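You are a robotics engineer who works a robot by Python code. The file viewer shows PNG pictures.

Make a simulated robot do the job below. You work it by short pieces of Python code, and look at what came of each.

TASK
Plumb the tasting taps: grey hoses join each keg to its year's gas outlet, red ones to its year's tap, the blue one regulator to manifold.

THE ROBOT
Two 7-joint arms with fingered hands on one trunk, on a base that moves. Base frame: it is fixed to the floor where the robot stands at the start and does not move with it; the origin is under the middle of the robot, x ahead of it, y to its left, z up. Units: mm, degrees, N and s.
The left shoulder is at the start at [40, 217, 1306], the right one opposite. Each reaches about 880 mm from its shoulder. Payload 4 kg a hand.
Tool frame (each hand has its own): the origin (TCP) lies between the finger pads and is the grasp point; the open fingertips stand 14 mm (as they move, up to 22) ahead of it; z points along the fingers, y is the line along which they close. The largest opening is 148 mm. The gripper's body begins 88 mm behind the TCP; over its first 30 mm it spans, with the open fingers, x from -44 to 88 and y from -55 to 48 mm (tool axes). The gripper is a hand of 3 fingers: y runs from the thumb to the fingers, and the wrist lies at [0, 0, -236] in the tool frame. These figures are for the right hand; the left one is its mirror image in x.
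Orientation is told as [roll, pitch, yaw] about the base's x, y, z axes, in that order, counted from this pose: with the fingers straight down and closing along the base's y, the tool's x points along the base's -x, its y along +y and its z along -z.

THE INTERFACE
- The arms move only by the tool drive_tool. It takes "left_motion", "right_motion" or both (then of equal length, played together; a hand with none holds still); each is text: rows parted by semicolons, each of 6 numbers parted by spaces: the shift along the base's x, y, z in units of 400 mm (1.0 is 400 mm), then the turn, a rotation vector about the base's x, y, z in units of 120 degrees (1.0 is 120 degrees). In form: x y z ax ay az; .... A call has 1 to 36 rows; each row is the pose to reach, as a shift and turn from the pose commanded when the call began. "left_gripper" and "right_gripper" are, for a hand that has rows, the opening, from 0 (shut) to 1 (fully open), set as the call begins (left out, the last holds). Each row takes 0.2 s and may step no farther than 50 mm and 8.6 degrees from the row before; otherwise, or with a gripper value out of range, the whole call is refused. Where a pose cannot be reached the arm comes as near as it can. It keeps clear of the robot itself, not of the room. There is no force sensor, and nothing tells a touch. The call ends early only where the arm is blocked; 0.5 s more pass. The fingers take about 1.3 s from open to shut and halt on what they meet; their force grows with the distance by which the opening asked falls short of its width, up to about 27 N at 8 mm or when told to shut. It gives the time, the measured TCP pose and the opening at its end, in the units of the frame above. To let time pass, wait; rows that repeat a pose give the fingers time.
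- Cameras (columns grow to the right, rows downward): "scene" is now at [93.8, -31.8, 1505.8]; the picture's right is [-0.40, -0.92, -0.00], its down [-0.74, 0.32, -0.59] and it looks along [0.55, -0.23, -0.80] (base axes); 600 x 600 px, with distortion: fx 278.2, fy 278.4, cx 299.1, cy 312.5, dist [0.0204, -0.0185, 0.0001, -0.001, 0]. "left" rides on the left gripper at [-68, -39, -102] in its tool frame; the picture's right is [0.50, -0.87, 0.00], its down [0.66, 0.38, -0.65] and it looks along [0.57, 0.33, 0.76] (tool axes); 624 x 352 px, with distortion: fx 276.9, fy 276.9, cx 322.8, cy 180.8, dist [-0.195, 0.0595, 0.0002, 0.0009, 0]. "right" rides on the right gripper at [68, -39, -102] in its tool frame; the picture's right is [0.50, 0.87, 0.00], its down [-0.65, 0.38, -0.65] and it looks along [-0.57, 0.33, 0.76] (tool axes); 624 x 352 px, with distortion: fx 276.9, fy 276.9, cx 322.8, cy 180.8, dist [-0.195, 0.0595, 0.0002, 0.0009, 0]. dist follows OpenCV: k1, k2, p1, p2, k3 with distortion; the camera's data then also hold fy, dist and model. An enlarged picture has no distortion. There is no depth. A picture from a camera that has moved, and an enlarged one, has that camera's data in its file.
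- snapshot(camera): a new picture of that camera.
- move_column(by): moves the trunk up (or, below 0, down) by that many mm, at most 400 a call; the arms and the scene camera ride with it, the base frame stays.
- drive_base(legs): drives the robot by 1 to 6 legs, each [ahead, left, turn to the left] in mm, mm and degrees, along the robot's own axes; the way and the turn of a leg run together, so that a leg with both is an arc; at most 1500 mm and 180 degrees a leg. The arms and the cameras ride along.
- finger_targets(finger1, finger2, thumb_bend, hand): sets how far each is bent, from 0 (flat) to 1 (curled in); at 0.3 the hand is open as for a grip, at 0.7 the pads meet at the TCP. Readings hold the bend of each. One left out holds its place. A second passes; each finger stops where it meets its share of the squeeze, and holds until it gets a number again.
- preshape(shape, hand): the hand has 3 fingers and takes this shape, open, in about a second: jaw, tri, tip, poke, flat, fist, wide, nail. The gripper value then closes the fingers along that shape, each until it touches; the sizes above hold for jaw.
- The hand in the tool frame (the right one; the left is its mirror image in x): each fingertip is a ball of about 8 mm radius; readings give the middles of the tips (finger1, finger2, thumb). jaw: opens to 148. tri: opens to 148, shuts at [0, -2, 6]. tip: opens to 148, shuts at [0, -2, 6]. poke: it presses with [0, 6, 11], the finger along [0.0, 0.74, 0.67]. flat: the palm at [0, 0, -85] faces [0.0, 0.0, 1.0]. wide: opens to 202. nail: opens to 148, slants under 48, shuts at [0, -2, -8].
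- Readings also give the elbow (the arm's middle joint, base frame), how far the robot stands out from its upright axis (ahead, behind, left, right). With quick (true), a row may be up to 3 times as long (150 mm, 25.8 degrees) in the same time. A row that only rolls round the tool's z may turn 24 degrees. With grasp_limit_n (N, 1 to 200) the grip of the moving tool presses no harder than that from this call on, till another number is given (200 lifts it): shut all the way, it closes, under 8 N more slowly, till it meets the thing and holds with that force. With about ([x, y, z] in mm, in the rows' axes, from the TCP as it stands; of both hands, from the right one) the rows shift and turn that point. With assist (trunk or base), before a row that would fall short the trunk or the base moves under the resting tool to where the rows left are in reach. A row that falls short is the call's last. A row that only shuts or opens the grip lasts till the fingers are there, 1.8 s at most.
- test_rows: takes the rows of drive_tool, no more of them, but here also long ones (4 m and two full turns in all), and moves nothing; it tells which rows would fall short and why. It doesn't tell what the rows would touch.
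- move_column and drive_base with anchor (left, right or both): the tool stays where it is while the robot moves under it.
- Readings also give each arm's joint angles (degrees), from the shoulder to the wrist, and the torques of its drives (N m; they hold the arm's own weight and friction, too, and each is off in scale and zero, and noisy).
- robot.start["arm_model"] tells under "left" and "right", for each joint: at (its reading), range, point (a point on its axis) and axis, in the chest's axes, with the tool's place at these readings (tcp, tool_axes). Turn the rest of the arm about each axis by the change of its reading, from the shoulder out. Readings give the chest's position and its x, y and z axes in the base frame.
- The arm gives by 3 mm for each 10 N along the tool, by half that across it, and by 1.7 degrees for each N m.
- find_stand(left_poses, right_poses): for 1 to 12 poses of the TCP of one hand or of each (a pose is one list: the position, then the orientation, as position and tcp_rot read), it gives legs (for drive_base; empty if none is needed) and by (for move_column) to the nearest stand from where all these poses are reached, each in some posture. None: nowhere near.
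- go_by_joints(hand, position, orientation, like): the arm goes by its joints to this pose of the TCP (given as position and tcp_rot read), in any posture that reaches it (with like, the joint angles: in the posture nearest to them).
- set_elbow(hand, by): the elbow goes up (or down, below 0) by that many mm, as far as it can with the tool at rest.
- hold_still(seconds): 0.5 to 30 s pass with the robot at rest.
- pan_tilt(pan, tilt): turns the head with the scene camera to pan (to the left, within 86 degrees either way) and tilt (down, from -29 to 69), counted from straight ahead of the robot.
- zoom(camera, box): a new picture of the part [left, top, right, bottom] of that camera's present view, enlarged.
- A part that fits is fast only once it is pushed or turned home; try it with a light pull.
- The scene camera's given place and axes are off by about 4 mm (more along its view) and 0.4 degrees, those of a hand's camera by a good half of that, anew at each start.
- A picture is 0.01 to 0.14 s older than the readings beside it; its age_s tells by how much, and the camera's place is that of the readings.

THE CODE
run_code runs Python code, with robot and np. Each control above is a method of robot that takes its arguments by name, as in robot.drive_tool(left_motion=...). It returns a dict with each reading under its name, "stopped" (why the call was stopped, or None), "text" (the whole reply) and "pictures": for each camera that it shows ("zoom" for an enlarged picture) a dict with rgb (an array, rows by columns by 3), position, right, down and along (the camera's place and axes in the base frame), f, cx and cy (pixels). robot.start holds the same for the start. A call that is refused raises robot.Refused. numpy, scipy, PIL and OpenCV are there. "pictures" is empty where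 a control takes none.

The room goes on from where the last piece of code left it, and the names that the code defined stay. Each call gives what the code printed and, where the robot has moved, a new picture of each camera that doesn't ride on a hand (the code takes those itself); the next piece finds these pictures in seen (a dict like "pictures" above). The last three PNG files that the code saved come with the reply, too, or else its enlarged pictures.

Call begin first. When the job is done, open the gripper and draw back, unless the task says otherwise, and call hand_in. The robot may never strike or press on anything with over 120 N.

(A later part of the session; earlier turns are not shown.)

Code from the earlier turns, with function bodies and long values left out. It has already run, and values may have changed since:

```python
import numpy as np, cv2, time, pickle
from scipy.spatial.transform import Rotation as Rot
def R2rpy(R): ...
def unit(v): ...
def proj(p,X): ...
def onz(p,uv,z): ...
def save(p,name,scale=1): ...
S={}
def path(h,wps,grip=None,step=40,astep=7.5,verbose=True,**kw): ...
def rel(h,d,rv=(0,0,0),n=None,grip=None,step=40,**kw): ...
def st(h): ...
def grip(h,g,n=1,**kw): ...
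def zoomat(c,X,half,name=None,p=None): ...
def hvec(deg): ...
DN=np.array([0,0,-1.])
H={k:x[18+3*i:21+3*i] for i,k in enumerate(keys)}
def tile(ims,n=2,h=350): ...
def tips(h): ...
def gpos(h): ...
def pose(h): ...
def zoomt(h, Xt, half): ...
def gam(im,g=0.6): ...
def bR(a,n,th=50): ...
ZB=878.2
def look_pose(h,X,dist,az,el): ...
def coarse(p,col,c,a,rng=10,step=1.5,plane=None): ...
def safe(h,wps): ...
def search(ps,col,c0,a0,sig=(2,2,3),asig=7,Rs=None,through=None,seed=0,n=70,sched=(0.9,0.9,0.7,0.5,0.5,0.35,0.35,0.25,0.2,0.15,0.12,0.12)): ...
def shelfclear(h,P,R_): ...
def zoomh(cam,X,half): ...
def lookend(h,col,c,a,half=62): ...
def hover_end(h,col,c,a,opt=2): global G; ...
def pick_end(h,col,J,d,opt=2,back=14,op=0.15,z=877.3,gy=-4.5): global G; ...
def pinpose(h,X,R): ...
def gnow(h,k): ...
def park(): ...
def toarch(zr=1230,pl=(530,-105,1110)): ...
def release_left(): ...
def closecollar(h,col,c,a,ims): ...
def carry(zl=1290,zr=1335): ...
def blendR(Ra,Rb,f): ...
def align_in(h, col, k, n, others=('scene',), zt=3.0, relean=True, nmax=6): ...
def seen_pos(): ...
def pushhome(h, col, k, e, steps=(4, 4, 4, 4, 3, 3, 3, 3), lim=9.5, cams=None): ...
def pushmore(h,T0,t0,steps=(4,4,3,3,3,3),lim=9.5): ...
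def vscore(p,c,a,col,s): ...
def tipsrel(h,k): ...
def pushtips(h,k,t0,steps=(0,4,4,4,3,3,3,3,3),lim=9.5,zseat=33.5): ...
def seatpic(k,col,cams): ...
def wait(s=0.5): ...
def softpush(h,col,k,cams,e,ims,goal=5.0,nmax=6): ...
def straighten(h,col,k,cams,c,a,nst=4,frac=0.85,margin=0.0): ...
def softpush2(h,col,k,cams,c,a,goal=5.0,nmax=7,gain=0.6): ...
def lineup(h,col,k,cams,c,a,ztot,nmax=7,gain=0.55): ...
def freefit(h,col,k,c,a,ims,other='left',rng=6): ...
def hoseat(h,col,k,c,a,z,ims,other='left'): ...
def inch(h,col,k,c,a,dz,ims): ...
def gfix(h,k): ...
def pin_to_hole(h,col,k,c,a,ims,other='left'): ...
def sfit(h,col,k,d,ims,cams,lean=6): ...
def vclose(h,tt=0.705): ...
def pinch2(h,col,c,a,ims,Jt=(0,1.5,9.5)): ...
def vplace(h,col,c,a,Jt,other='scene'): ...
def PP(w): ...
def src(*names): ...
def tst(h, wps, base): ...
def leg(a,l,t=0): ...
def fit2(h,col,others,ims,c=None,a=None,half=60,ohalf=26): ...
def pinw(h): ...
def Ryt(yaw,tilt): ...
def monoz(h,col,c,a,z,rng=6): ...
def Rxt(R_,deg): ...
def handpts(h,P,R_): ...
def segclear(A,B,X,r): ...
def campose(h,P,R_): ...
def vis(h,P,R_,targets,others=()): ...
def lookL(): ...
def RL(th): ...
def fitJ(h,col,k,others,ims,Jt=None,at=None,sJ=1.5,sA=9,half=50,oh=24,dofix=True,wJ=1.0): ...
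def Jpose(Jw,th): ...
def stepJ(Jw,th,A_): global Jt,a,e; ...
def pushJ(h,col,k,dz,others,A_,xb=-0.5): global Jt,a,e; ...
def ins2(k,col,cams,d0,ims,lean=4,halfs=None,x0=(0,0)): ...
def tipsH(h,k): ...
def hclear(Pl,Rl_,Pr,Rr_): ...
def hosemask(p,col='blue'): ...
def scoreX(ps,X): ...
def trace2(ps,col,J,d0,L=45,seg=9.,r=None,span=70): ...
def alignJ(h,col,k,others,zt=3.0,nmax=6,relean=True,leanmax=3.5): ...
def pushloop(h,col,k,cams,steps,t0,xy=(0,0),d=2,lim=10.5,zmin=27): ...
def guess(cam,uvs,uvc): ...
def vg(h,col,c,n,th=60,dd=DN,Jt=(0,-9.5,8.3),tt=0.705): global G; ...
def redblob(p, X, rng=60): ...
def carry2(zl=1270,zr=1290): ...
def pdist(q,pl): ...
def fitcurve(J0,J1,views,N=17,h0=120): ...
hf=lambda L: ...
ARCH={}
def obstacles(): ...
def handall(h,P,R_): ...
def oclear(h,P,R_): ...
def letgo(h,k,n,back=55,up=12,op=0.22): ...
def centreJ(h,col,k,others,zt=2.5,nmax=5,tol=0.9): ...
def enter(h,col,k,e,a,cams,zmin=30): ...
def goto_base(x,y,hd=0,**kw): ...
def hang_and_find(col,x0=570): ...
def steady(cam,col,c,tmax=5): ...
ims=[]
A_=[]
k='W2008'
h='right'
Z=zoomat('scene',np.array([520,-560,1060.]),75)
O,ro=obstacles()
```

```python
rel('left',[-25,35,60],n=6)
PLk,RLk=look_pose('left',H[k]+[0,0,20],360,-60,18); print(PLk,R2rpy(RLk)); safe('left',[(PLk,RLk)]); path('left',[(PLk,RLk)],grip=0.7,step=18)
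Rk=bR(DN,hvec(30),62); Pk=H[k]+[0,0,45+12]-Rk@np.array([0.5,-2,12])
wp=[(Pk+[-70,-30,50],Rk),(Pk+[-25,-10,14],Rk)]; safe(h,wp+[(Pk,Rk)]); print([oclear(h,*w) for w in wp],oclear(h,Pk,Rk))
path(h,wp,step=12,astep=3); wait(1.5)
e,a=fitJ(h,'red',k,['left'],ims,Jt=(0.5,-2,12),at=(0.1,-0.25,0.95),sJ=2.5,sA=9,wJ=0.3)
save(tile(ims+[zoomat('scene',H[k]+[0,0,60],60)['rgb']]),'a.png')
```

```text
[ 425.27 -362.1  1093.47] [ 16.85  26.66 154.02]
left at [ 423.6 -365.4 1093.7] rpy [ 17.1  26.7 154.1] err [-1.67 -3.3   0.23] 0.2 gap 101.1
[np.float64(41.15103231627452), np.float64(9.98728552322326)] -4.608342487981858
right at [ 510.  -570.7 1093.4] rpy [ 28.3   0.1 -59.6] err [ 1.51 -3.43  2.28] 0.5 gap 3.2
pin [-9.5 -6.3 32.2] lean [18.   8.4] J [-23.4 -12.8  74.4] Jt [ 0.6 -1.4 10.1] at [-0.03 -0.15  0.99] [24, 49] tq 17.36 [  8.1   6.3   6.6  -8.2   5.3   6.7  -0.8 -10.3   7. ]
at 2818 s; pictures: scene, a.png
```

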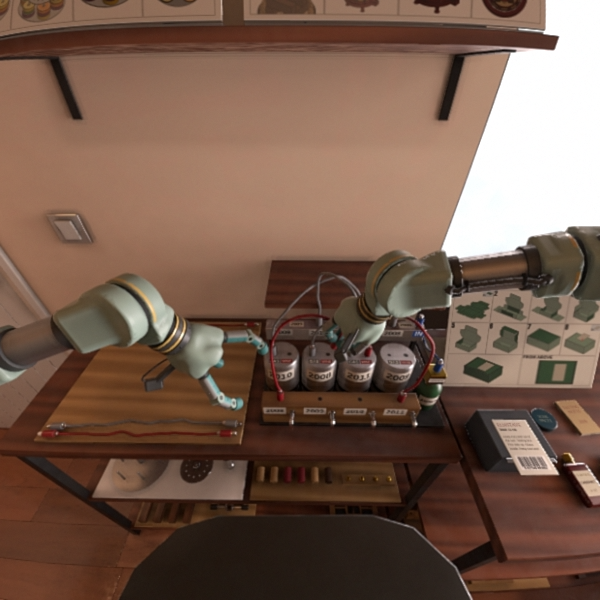

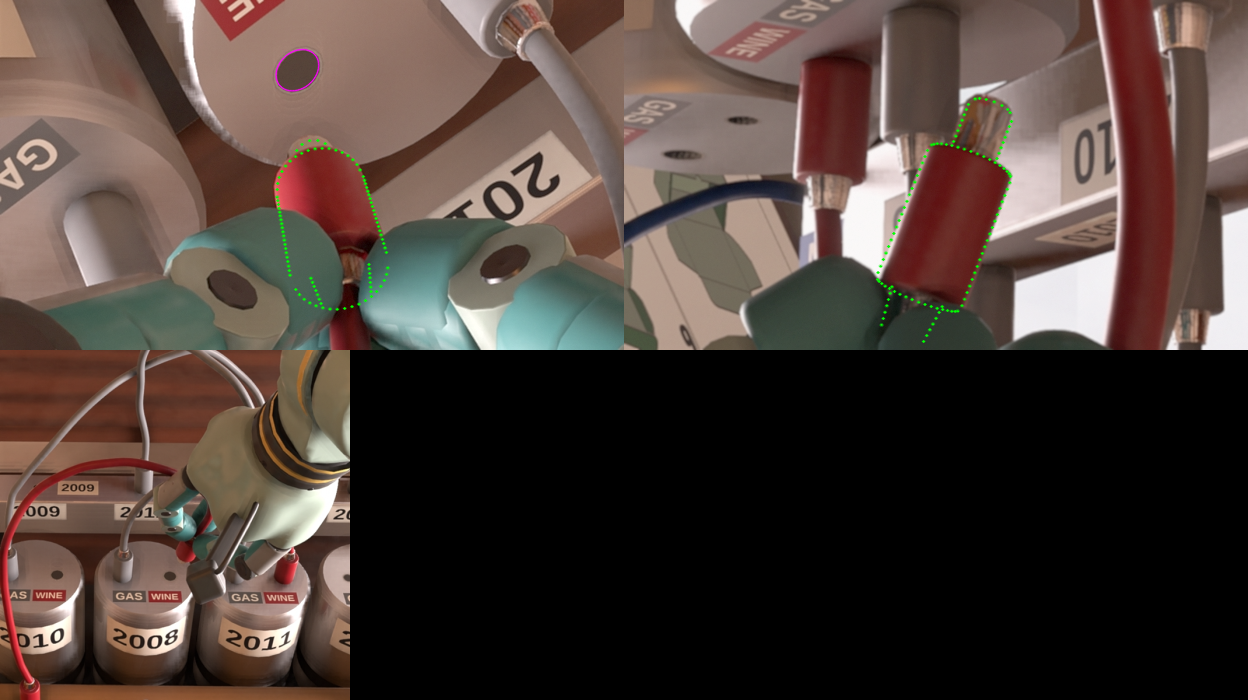

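```python
P,R_=pose(h); Rn=Rot.from_rotvec(np.cross(a,DN)*0.45).as_matrix()@R_
wp=[pinpose(h,H[k]+[-1.5,-0.7,9],Rn)]; safe(h,wp); print(oclear(h,*wp[0])); path(h,wp,step=6,astep=2); wait(1)
e,a=centreJ(h,'red',k,['left'])
print(tipsH(h,k).round(1))
save(tile(ims+[zoomat('scene',H[k]+[0,0,60],60)['rgb']]),'a.png')
```

```text
-7.2670267844343375
right at [ 522.5 -559.3 1070.6] rpy [ 19.4   0.8 -59.6] err [-3.33  1.72 -0.99] 0.2 gap 3.2
pin [-3.   1.3  9.5] lean [8.4 5.9] J [-9.6 -3.3 53.7] Jt [ 0.  -0.7 10.3] at [ 0.   -0.16  0.99] [26, 51] tq 18.71 [  8.1   6.3   6.6  -8.2   5.3   6.7  -0.8 -10.3   7. ]
pin [-0.3 -0.2  3.2] lean [9.1 4.8] J [-7.4 -4.  47.3] Jt [ 0.7 -0.6 10.3] at [-0.02 -0.16  0.99] [27, 51] tq 18.8 [  8.1   6.3   6.6  -8.2   5.3   6.7  -0.8 -10.3   7. ]
[[ -6.5   5.   53.2]
 [  0.9  -9.5  52.6]
 [-15.5 -10.4  47.2]]
at 2823 s; pictures: scene, a.png
```

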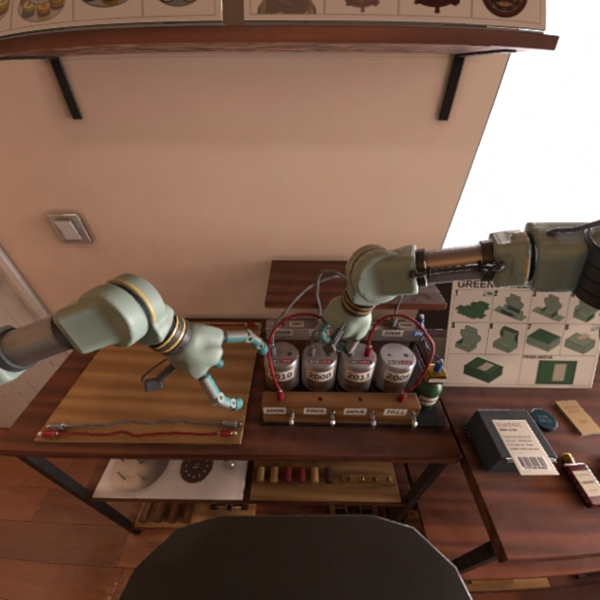

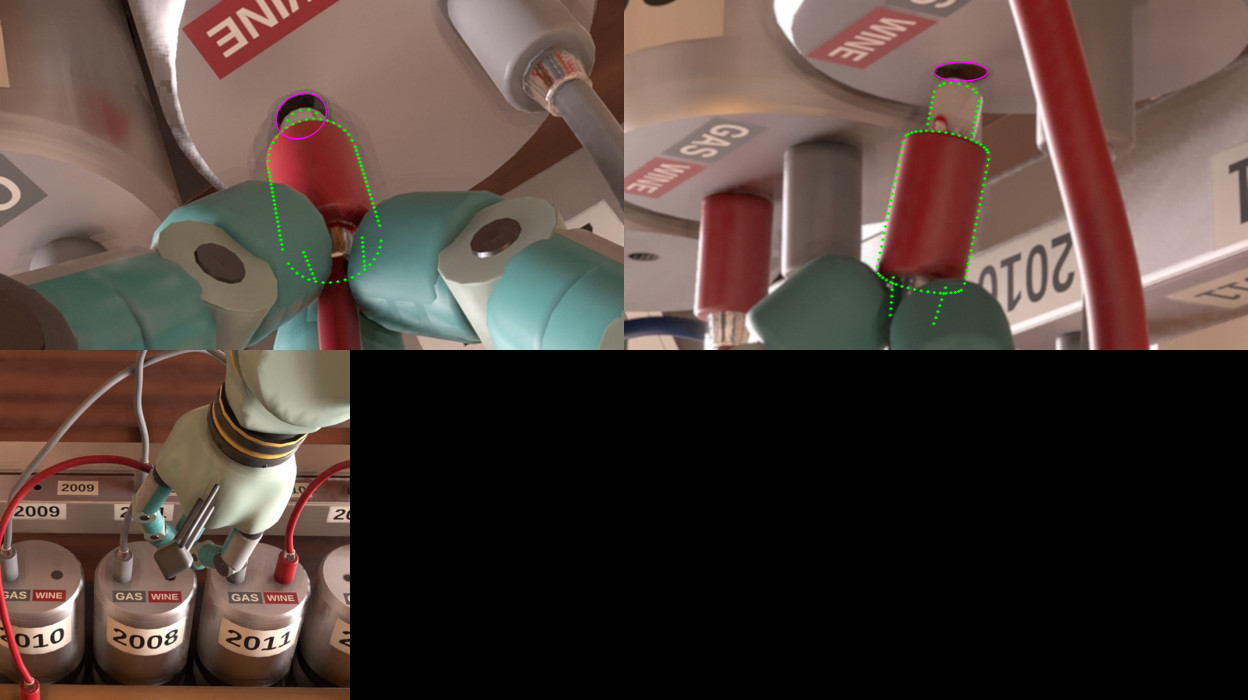

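```python
t0,off=enter(h,'red',k,e,a,['left'])
d,A_=pushloop(h,'red',k,['left','right'],(2,2.5,2.5,2.5,2.5,2.5,2.5,2),t0,xy=(0.3,-0.5),d=3,zmin=29)
save(tile(A_),'a.png')
```

```text
tips-J [ 0.4 -1. ]
dtq 1.1
 tips [-0.6 -0.4 42.7] dtq 1.6 [ 7.8  7.8  7.  -8.9  6.1  7.1  0.  -7.9  4.3] right no holes
W2008 depth 6.4 lean 1.1 -4.0 J [-0.7  2.4 38.4] sc [33, 27]
 tips [ 1.5 -0.8 41.5] dtq 3.8 [ 8.4  7.   5.9 -9.1  5.4  7.   0.8 -7.8  5.9] right no holes
W2008 depth 7.6 lean -5.4 1.8 J [ 3.8 -1.1 37.2] sc [30, 24]
 tips [ 0.7 -1.9 41.1] dtq 4.5 [ 7.7  5.9  5.8 -9.8  5.4  7.7 -0.1 -7.6  5.9] right no holes
W2008 depth 10.1 lean -2.2 -0.8 J [ 1.4  0.6 34.8] sc [29, 27]
 tips [-3.  -4.6 37.9] dtq 4.5 [  7.    4.8   5.7  -9.5   3.5   7.9   0.3 -14.3   5.3] right no holes
W2008 depth 10.9 lean -7.6 -1.8 J [ 4.6  1.1 33.7] sc [34, 20]
at 2837 s; pictures: scene, a.png
```

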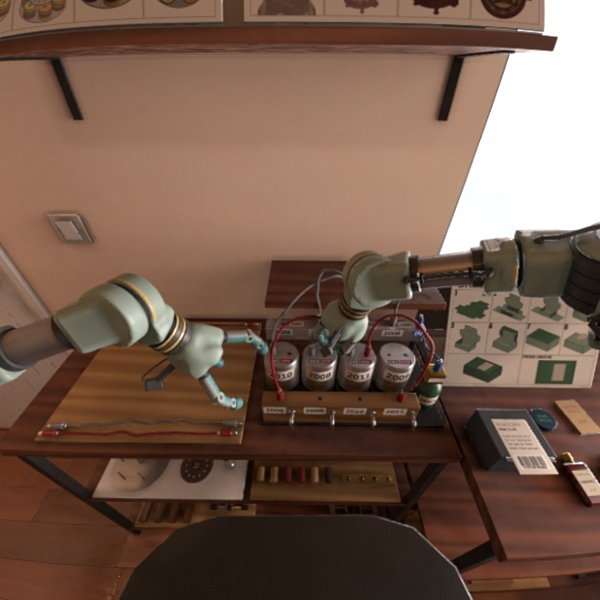

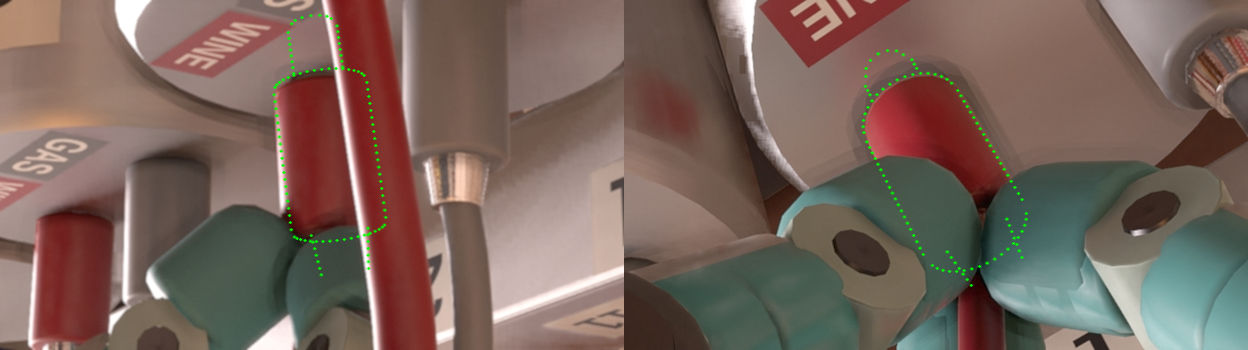

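```python
print(tipsH(h,k).round(1))
d,A_=pushloop(h,'red',k,['left','right'],(2,2.5,2),t0,xy=(-1.2,-1.0),d=10.5,zmin=29)
save(tile(A_),'a.png')
```

```text
[[ -2.6   6.6  40.1]
 [  5.3  -7.9  37.4]
 [-14.9  -8.3  34. ]]
 tips [-1.   0.2 35.7] dtq 4.0 [  6.9   3.9   4.6 -10.1   5.5   6.6  -0.1 -12.9   3.5] right no holes
W2008 depth 11.4 lean -1.5 -2.0 J [ 1.3  1.3 33.5] sc [32, 19]
 tips [ 0.1  0.3 35.5] dtq 5.4 [  6.1   6.3   4.9 -10.3   8.5   7.9   0.3  -6.8   5.4] right no holes
W2008 depth 11.3 lean -1.2 -0.3 J [ 0.8  0.4 33.6] sc [32, 21]
 tips [ 0.  -0.2 35. ] dtq 6.9 [  6.1   6.3   4.9 -10.3   8.5   7.9  -0.6  -5.8   6.3] right no holes
W2008 depth 11.5 lean -2.4 -0.5 J [ 1.4  0.1 33.3] sc [33, 20]
at 2842 s; pictures: scene, a.png
```

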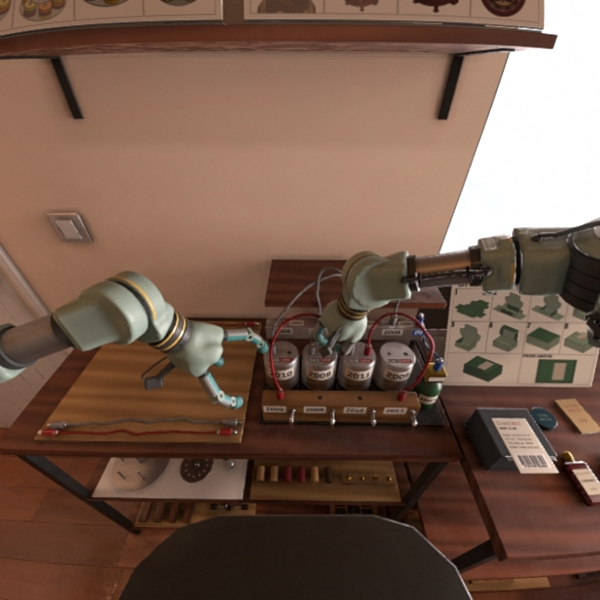

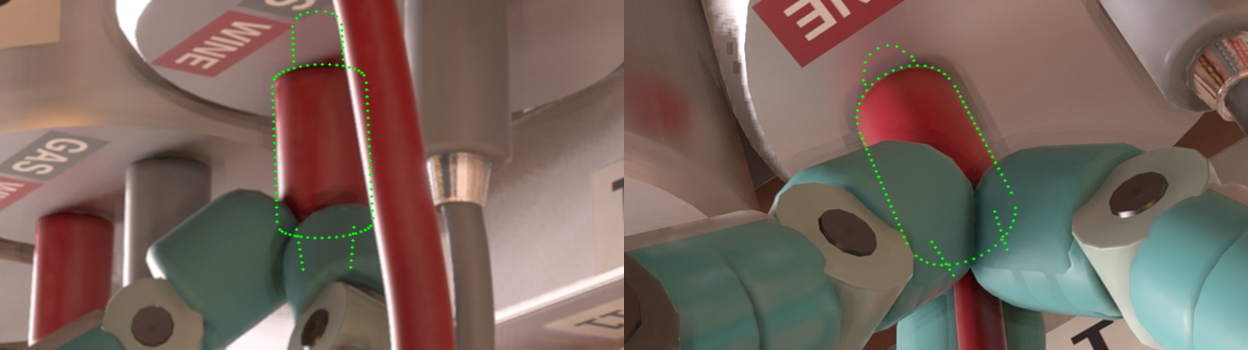

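```python
letgo(h,k,hvec(30),back=75,up=25); rel(h,[-35,-25,40],n=5); wait(1)
A_=[]; ins2(k,'red',['left','scene'],10.5,A_); ins2('G2008','grey',['scene','left'],10.5,A_); ins2('T2008','red',['scene'],10.5,A_)
Z=zoomat('scene',np.array([510,-560,1040.]),110)
save(tile(A_),'a.png'); save(Z['rgb'],'b.png')
```

```text
unloaded [-0.9 -1.9 38.8]
W2008 depth 10.9 lean -0.7 0.9 J [ 0.5 -0.9 34. ] sc [37, 45]
G2008 depth 11.7 lean 0.4 1.0 J [-0.3 -0.6 33.2] sc [34, 23]
T2008 depth 10.9 lean 2.8 0.8 J [-1.7 -0.5 34. ] sc [54]
at 2852 s; pictures: scene, a.png, b.png
```

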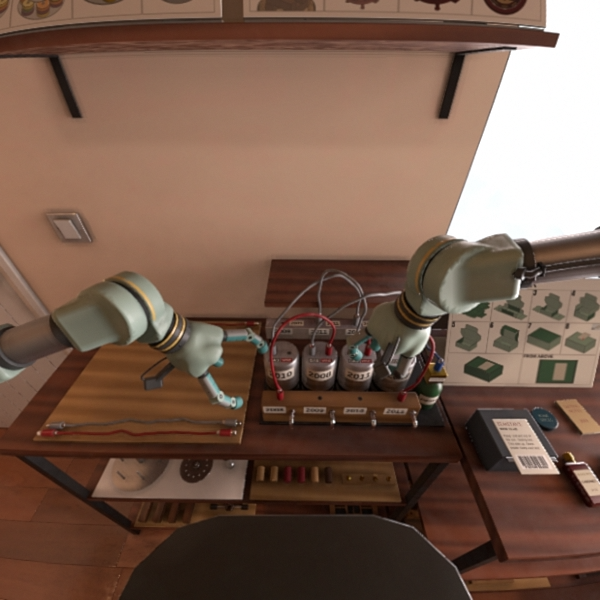

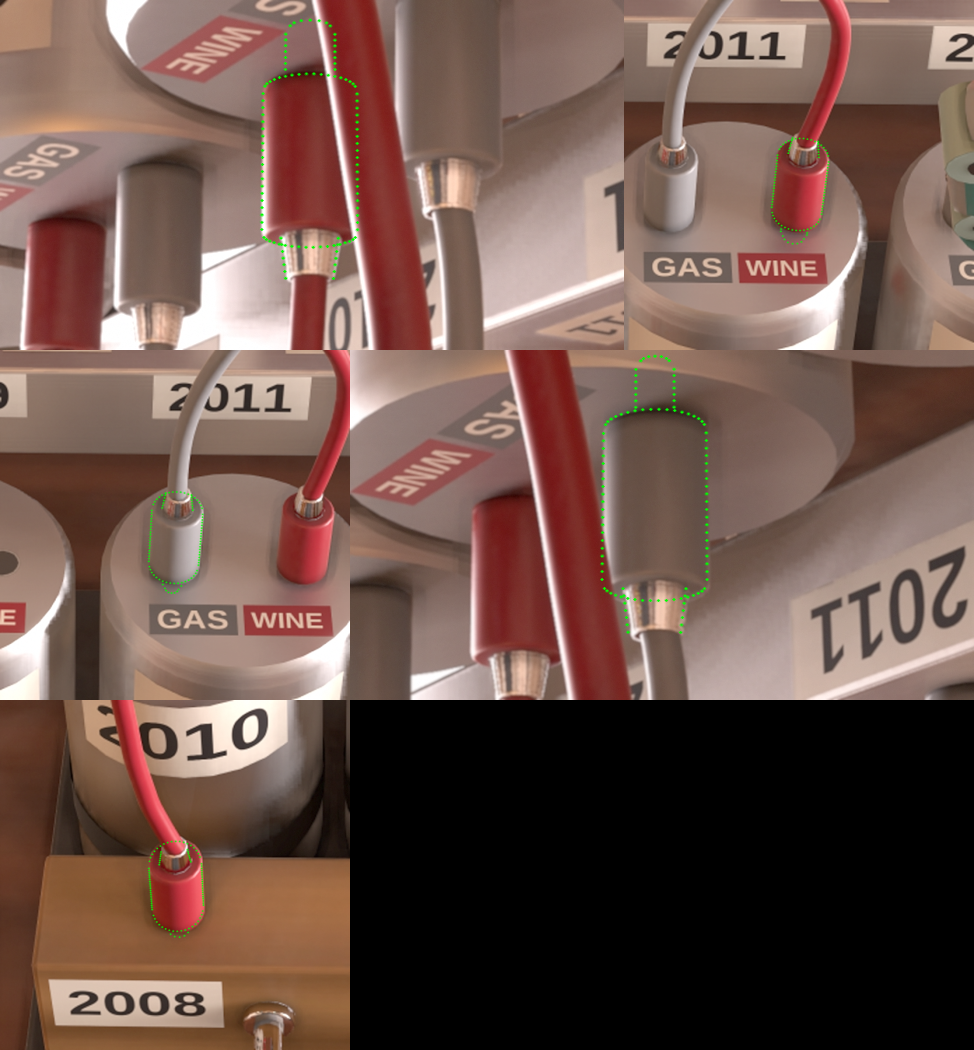

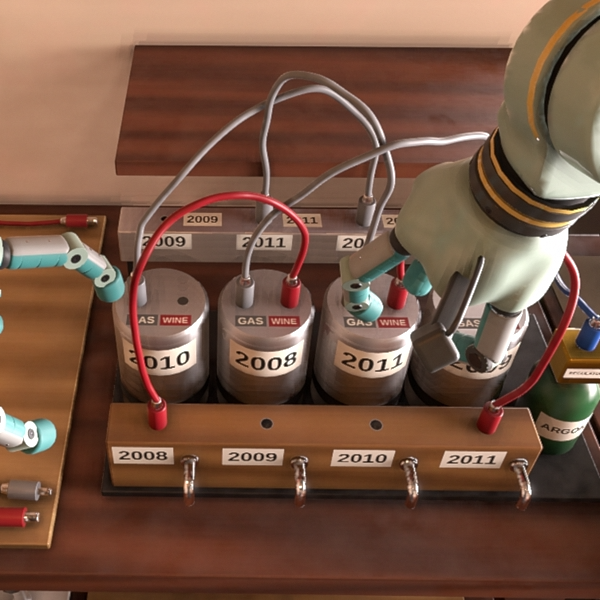

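```python
ARCH['r2008']=np.array([[458,-439,977],[462,-428,1040],[478,-428,1100],[500,-470,1140],[522,-530,1135],[535,-560,1090],[537,-555,1042.]])
rel('right',[-25,0,50],n=4); rel('left',[0,50,50],n=5); park()
goto_base(-25,-90,0); goto_base(12,-90,0); wait(1)
Z=zoomat('scene',np.array([420,60,880.]),45); Z2=zoomat('scene',np.array([420,-90,880.]),170)
save(Z['rgb'],'a.png'); save(Z2['rgb'],'b.png')
```

```text
right at [ 384.8 -726.3 1189.1] rpy [ 28.    0.1 -59.9] err [ 2.9 -1.5 -0.9] 0.1 gap 60.0
left at [ 440.7 -262.5 1169.5] rpy [  0.2   0.  -90.3] err [-1.2  2.3 -0.5] 0.4 gap 59.8
base [-23.4, -74.4, -0.2] None
base [11.2, -93.6, -0.4] None
at 2866 s; pictures: scene, a.png, b.png
```

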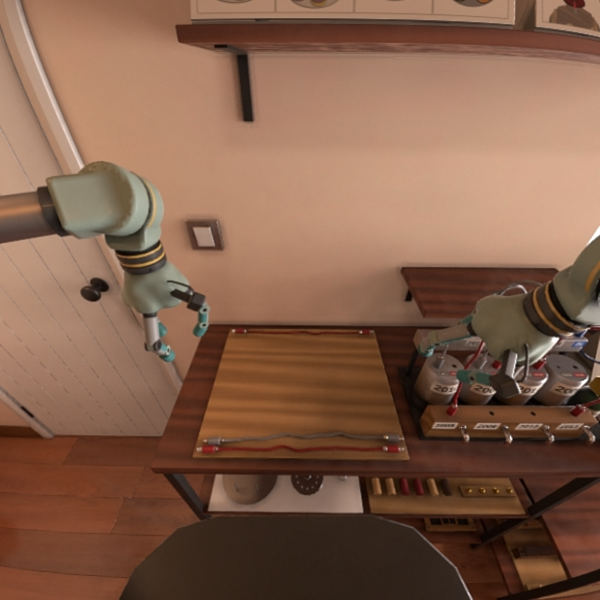

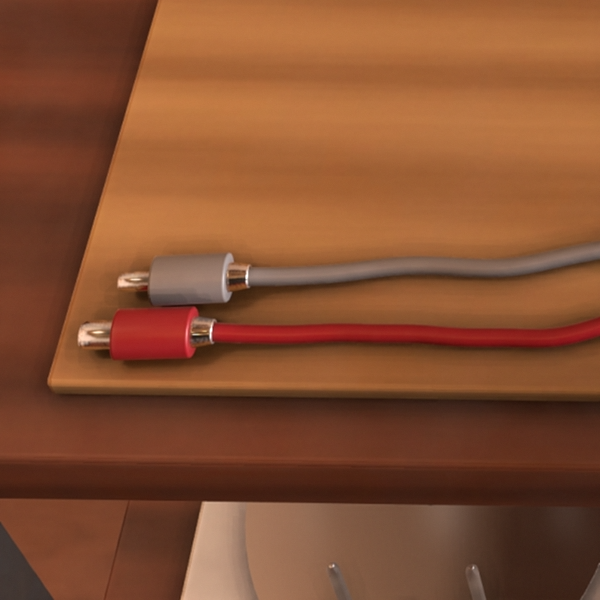

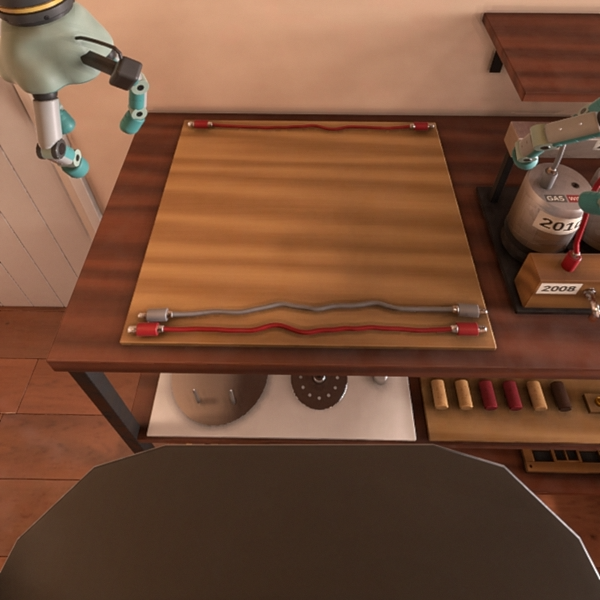

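```python
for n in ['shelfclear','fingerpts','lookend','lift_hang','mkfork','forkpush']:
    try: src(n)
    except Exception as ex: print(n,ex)
print((np.array(ARCH['2010'])-H['M2009']).round(0).tolist())
import inspect; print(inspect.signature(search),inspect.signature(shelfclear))
```

```text
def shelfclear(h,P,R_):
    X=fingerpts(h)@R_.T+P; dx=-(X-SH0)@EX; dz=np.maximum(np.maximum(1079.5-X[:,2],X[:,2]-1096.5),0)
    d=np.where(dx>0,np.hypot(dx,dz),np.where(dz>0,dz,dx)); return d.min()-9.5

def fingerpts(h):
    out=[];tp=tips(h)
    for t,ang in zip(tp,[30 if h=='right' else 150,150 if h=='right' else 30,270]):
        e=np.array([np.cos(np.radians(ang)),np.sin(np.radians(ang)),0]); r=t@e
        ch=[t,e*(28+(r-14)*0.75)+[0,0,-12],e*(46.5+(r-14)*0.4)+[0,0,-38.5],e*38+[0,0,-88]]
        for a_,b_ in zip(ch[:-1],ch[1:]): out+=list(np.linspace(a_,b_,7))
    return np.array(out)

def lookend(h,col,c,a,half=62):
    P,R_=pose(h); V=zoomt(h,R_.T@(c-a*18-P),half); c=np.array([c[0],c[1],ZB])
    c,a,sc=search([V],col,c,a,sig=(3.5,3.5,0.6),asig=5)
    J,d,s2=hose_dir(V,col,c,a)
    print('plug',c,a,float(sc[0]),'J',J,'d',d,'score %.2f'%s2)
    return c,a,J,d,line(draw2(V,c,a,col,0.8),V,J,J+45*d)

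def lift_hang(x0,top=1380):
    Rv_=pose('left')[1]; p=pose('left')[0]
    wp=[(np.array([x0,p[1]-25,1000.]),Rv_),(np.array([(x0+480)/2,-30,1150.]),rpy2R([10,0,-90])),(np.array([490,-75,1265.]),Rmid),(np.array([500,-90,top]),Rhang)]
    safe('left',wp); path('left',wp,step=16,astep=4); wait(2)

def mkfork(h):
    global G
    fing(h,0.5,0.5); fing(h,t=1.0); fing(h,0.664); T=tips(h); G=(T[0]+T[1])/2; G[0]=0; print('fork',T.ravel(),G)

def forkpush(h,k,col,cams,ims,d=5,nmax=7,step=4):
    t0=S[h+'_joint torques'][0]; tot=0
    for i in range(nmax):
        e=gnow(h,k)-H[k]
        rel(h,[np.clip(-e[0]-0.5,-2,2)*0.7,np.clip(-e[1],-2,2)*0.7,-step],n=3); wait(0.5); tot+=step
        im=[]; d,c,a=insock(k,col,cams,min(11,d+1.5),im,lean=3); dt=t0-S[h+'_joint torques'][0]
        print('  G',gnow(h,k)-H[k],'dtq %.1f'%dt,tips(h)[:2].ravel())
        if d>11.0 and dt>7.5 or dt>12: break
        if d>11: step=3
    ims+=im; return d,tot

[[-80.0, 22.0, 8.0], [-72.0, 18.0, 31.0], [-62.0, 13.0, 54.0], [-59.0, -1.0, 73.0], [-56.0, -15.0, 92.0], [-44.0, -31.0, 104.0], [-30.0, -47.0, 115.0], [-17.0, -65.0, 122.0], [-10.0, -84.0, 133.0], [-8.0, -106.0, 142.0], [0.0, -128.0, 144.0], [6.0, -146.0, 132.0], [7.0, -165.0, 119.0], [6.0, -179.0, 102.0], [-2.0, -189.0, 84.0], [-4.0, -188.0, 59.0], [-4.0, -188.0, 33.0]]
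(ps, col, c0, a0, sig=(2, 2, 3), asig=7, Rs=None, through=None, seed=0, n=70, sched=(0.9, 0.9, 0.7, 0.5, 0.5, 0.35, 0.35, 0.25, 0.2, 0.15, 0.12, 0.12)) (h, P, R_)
at 2866 s; pictures: none, as the robot has not moved
```

```python
_tips=tips
TV={'left':np.array([[-7,5.5,5.5],[7,5.5,5.5],[0,-11,6.5]]),'right':np.array([[7,5.5,5.5],[-7,5.5,5.5],[0,-11,6.5]])}
def tips(h): return TV[h]
try:
    k='M2009'
    for th,zj,xj in ((70,43,-12),(62,42,-2),(55,41,0),(55,35,0),(55,30,0)):
        row=[]
        for n in (-75,-60,-45,-30,-15,0,15):
            R_=bR(DN,hvec(n),th); P=H[k]+[xj,0,zj]-R_@np.array([0,-3,12])
            row.append('%d: sh %.0f ob %.0f'%(n,shelfclear('left',P,R_),oclear('left',P,R_)))
        print(th,zj,row)
    for k in ('G2009','W2009'):
      for th in (58,66,74,82):
        row=[]
        for n in (-30,-15,0,15,30,45,60,75,90):
            R_=bR(DN,hvec(n),th); P=H[k]+[0,0,33]-R_@np.array([0.5,-2,12]); P2=P+[0,0,15]
            row.append('%d:%.0f'%(n,min(oclear('right',P,R_),oclear('right',P2,R_))))
        print(k,th,row)
finally: tips=_tips
print(np.array(ARCH['r2011']).round())
```

```text
70 43 ['-75: sh -6 ob -7', '-60: sh -6 ob -8', '-45: sh -5 ob -6', '-30: sh -2 ob -3', '-15: sh 1 ob -5', '0: sh 4 ob -11', '15: sh 0 ob -3']
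62 42 ['-75: sh -14 ob 4', '-60: sh -13 ob 0', '-45: sh -11 ob 0', '-30: sh -9 ob -1', '-15: sh -6 ob -5', '0: sh -4 ob -9', '15: sh -7 ob -2']
55 41 ['-75: sh -15 ob 8', '-60: sh -14 ob 3', '-45: sh -12 ob 1', '-30: sh -9 ob -7', '-15: sh -6 ob -12', '0: sh -5 ob -11', '15: sh -7 ob -6']
55 35 ['-75: sh -19 ob 7', '-60: sh -17 ob 4', '-45: sh -14 ob 1', '-30: sh -10 ob -11', '-15: sh -6 ob -17', '0: sh -5 ob -16', '15: sh -7 ob -11']
55 30 ['-75: sh -21 ob 6', '-60: sh -19 ob 5', '-45: sh -15 ob 2', '-30: sh -10 ob -13', '-15: sh -6 ob -20', '0: sh -4 ob -20', '15: sh -6 ob -15']
G2009 58 ['-30:-5', '-15:-11', '0:-9', '15:-4', '30:-14', '45:-21', '60:-21', '75:-13', '90:-3']
G2009 66 ['-30:-5', '-15:-6', '0:-10', '15:-10', '30:-14', '45:-18', '60:-17', '75:-12', '90:-4']
G2009 74 ['-30:-10', '-15:-10', '0:-11', '15:-12', '30:-14', '45:-15', '60:-14', '75:-11', '90:-7']
G2009 82 ['-30:-13', '-15:-13', '0:-13', '15:-13', '30:-13', '45:-13', '60:-12', '75:-11', '90:-9']
W2009 58 ['-30:-7', '-15:-8', '0:-10', '15:-6', '30:-10', '45:0', '60:-2', '75:-8', '90:-11']
W2009 66 ['-30:-13', '-15:-13', '0:-13', '15:-11', '30:-12', '45:-4', '60:-4', '75:-4', '90:-8']
W2009 74 ['-30:-14', '-15:-13', '0:-13', '15:-11', '30:-9', '45:-6', '60:-3', '75:-5', '90:-6']
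W2009 82 ['-30:-8', '-15:-7', '0:-7', '15:-7', '30:-9', '45:-8', '60:-4', '75:-2', '90:-2']
[[ 535. -649. 1042.]
 [ 535. -655. 1090.]
 [ 530. -690. 1125.]
 [ 505. -740. 1120.]
 [ 480. -775. 1080.]
 [ 465. -765. 1025.]
 [ 458. -735. 1000.]
 [ 452. -721.  977.]]
at 2866 s; pictures: none, as the robot has not moved
```

```python
Z=zoomat('scene',np.array([420,90,880.]),28)
c,a,sc=search([Z],'grey',np.array([426,99,ZB]),np.array([0,1,0.]),sig=(4,4,0.5),asig=5); print(c,a,sc)
cr,ar,sc=search([Z],'red',np.array([410,108,ZB]),np.array([0,1,0.]),sig=(4,4,0.5),asig=5); print(cr,ar,sc)
c,a,J,d,im=hover_end('left','grey',c,a)
cr,ar,Jr,dr,im2=lookend('left','red',cr,ar)
save(tile([im,im2]),'a.png')
```

```text
[428.39 100.4  878.23] [-0.12  0.98  0.16] [60.2]
[409.93 108.48 878.28] [-0.04  1.    0.04] [57.7]
left at [435.   60.8 920.2] rpy [  0.1   9.1 -83.1] err [-2.51 -1.95  0.06] 0.1 gap 63.7
plug [426.87  97.38 877.77] [-0.06  1.    0.04] 54.8 J [428.16  76.74 876.85] d [ 0.08 -0.99 -0.09] score 0.88
plug [408.88 105.61 877.84] [-0.02  1.    0.  ] 55.2 J [409.28  84.91 877.81] d [ 0.02 -1.   -0.09] score 0.88
at 2869 s; pictures: scene, a.png
```

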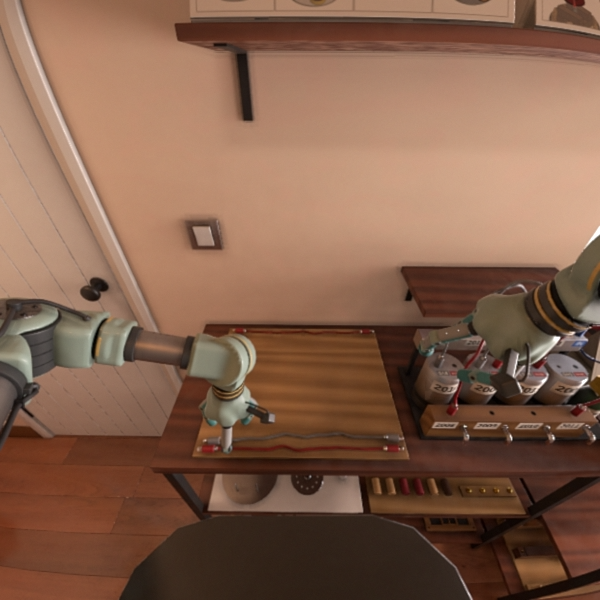

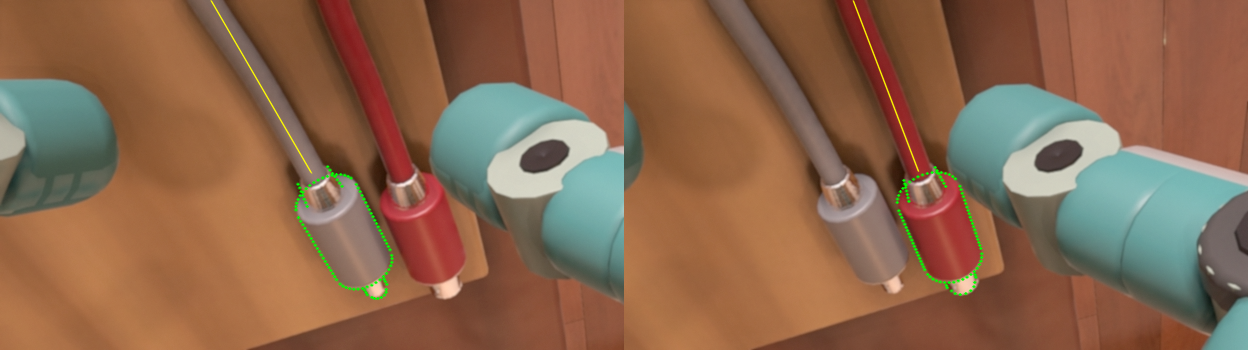

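```python
im=pick_end('left','grey',J,d,back=13,op=0.12,gy=-6.8); save(tile(im),'a.png')
```

```text
[ 0.09  0.22 15.4 ]
[1.46 1.75 0.86] [878.51 878.65 878.45]
[1.03 2.44 0.07] [877.07 877.81 877.69]
[ 2.4  7.4  2.9  6.5  2.   5.7 -0.2 -7.2  7.5] 0.3
[ 3.   7.   2.2  7.5  3.8  5.7  0.2 -7.2  5.7] 0.3
at 2879 s; pictures: scene, a.png
```

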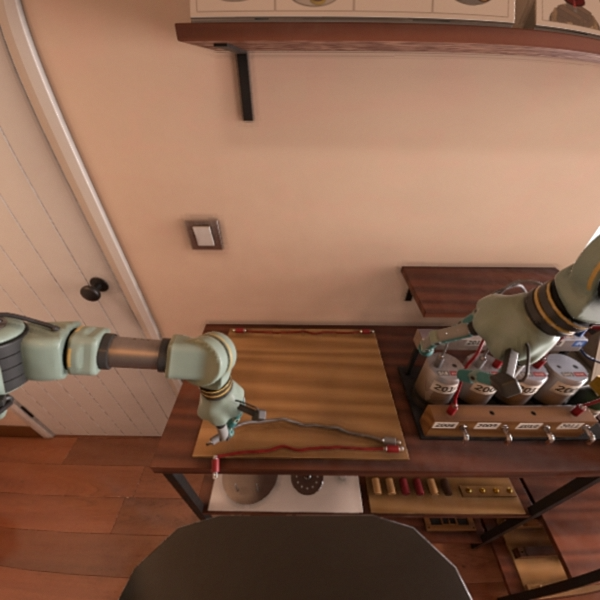

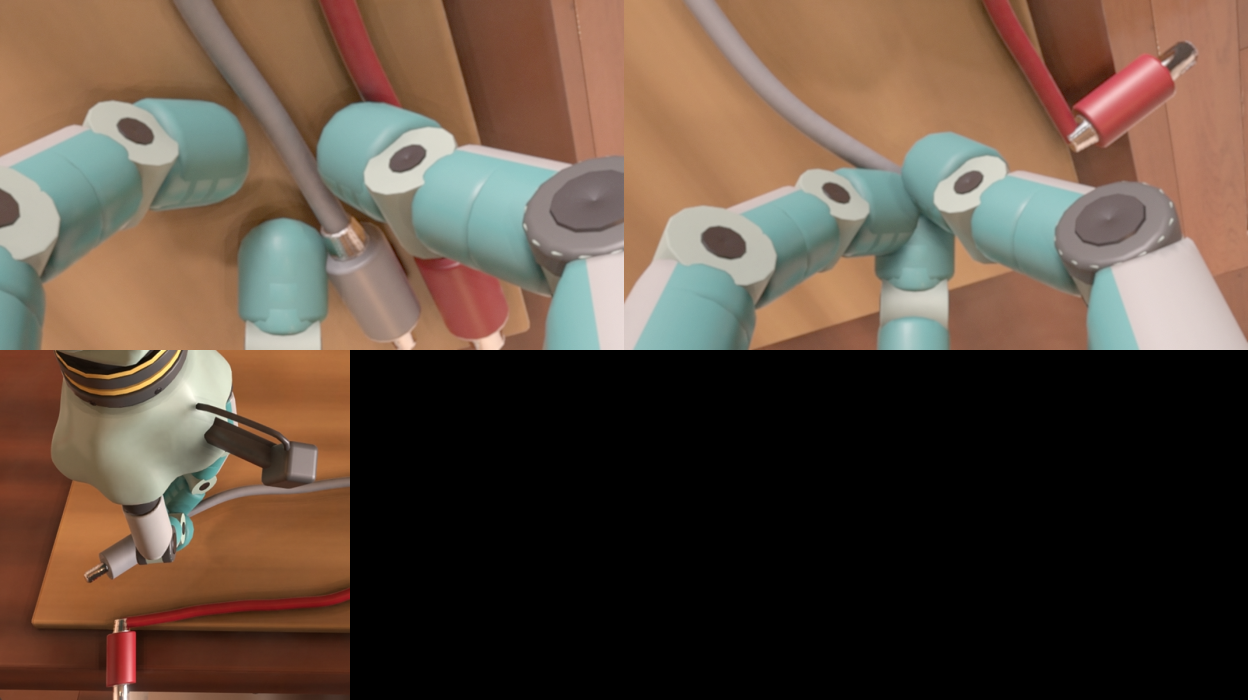

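```python
wait(2)
P,R_=pose('left'); print(P,tips('left').ravel(),S['left_finger_bends'] if 'left_finger_bends' in S else [k for k in S if 'left' in k])
Z=zoomat('scene',P+[0,10,-10],22); Z2=zoomat('scene',np.array([385,70,872.]),35); V=zoomt('left',[0,-4,8],45); V2=zoomh('right',P+[0,10,-10],45)
save(tile([Z['rgb'],Z2['rgb'],gam(V['rgb']),gam(V2['rgb'])],2,h=450),'a.png')
```

```text
[437.4  58.  924.1] [ 3.   7.   2.2  7.5  3.8  5.7  0.2 -7.2  5.7] ['left_position', 'left_tcp_rot', 'left_finger_gap', 'left_shape', 'left_bend', 'left_fingertips', 'left_joint angles', 'left_joint torques', 'left_elbow', 'trunk travel left (down, up)', "left joints allow a turn about the tool's z of", 'left hand out of reach, approached as far as the arm can']
at 2881 s; pictures: scene, a.png
```

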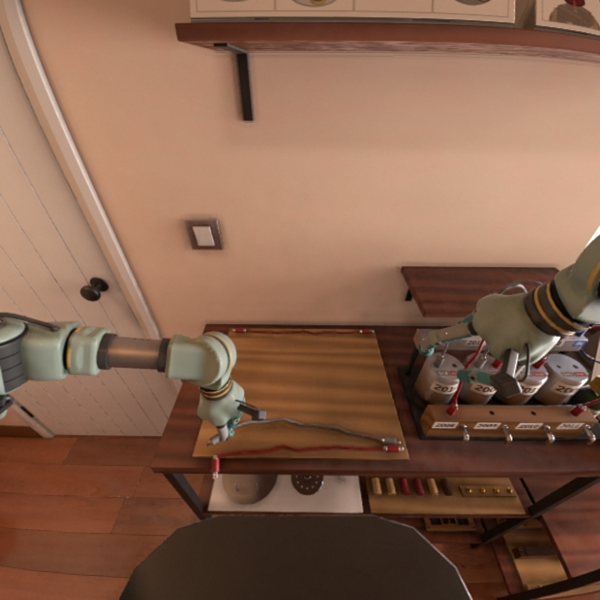

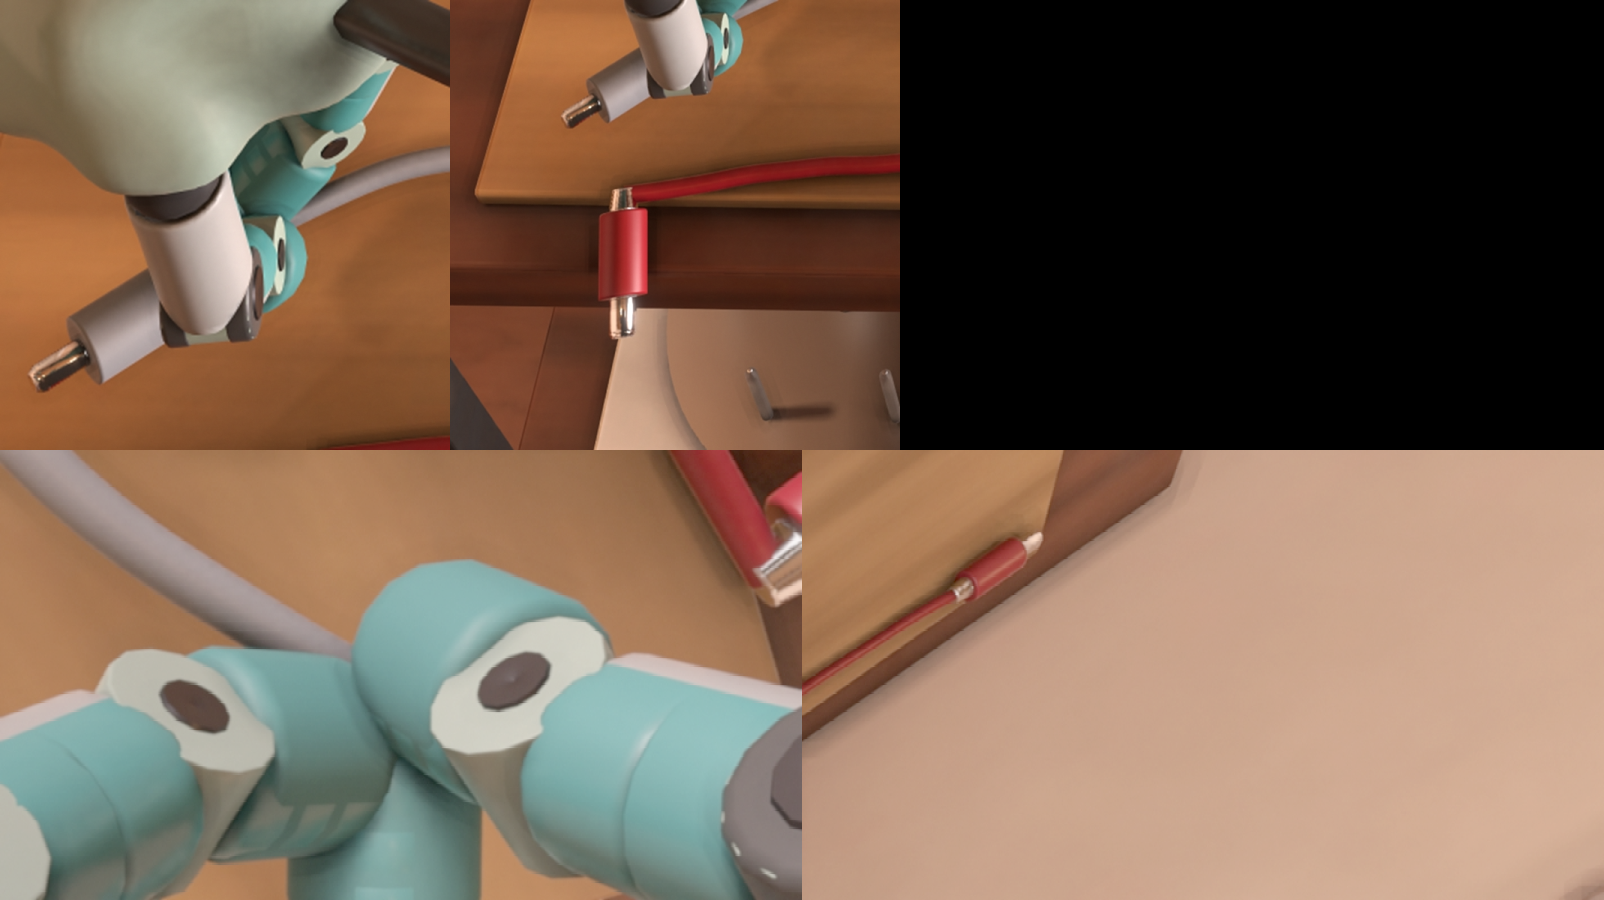

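```python
rel('left',[62,-8,-10],n=8); wait(0.5); print(tips('left').ravel())
z=gpos('left')[2]; rel('left',[0,0,881-z],n=6); wait(0.5); print(gpos('left'))
grip('left',0.2,3); wait(0.5); rel('left',[0,0,45],n=5); wait(1)
P,R_=pose('left'); V=zoomt('left',[0,0,50],90); Z=zoomat('scene',np.array([450,-60,880.]),130)
save(tile([gam(V['rgb']),Z['rgb']]),'a.png')
```

```text
[ 3.   7.   2.2  7.5  3.8  5.7  0.2 -7.5  7. ]
[491.    51.24 882.72]
at 2890 s; pictures: scene, a.png
```

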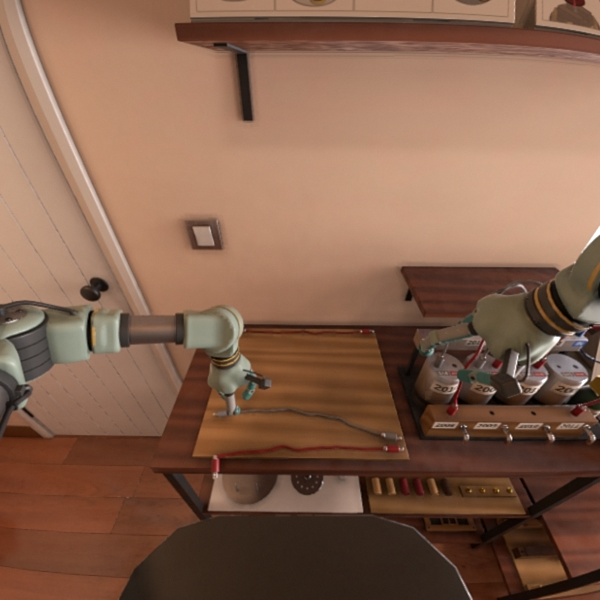

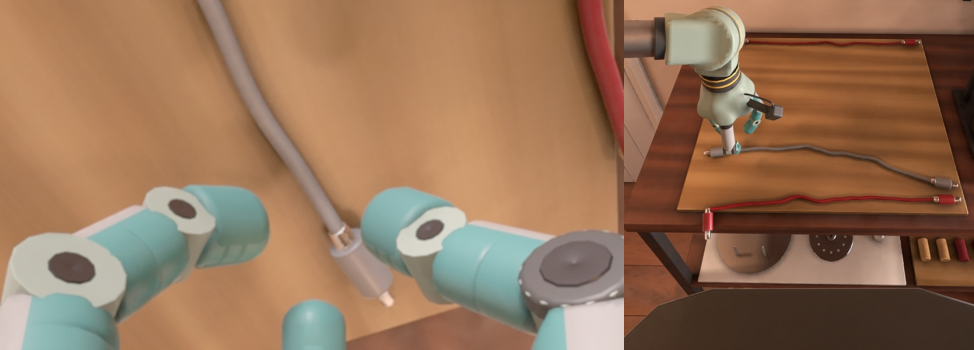

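```python
grip('left',0.42,3); wait(0.5)
V=zoomh('left',np.array([482,75,ZB]),62)
c=coarse(V,'grey',np.array([480,85,ZB]),unit([-0.15,1,0]),14,1.5); c=onz(V,proj(V,c),ZB); print(c)
c,a,J,d,im=lookend('left','grey',c,unit([-0.15,1,0]))
a=unit(a*[1,1,0]); c,a,J,d,im=hover_end('left','grey',c,a)
save(tile([im]),'a.png')
```

```text
[480.81  86.45 878.2 ]
plug [480.62  89.04 878.21] [-0.15  0.99 -0.05] -0.9 J [483.63  68.59 879.24] d [ 0.5  -0.86 -0.09] score 0.09
left at [490.5  53.9 927.9] rpy [ -0.2  -0.2 -82. ] err [-0.11  1.8   1.69] 0.5 gap 62.3
plug [480.05  89.26 878.22] [-0.16  0.98 -0.06] -1.9 J [483.42  68.87 879.47] d [ 0.49 -0.87 -0.09] score 0.10
at 2894 s; pictures: scene, a.png
```

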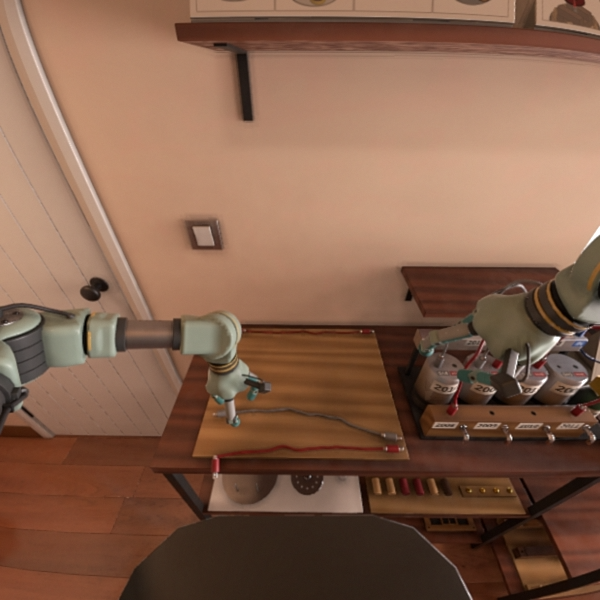

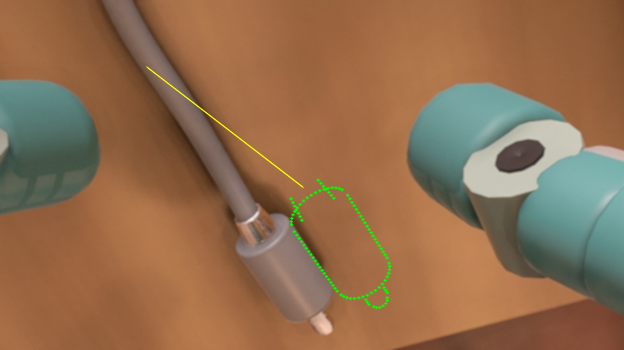

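```python
P,R_=pose('left'); V=zoomt('left',R_.T@(c-a*18-P),62)
c=onz(V,(283,267),ZB); print(c)
c,a,J,d,im=lookend('left','grey',c,unit([-0.15,1,0]))
a=unit(a*[1,1,0]); c,a,J,d,im=hover_end('left','grey',c,a)
save(tile([im]),'a.png')
```

```text
[496.3   93.62 878.2 ]
plug [496.34  90.93 878.21] [-0.18  0.98  0.08] 57.7 J [500.02  70.62 876.6 ] d [ 0.09 -0.99 -0.09] score 0.85
left at [506.2  55.4 926.9] rpy [ -0.2  -0.2 -79.6] err [-1.34  1.06  0.69] 0.3 gap 62.3
plug [496.21  92.13 878.24] [-0.15  0.99  0.04] 57.6 J [499.24  71.67 877.41] d [ 0.12 -0.99 -0.09] score 0.89
at 2896 s; pictures: scene, a.png
```

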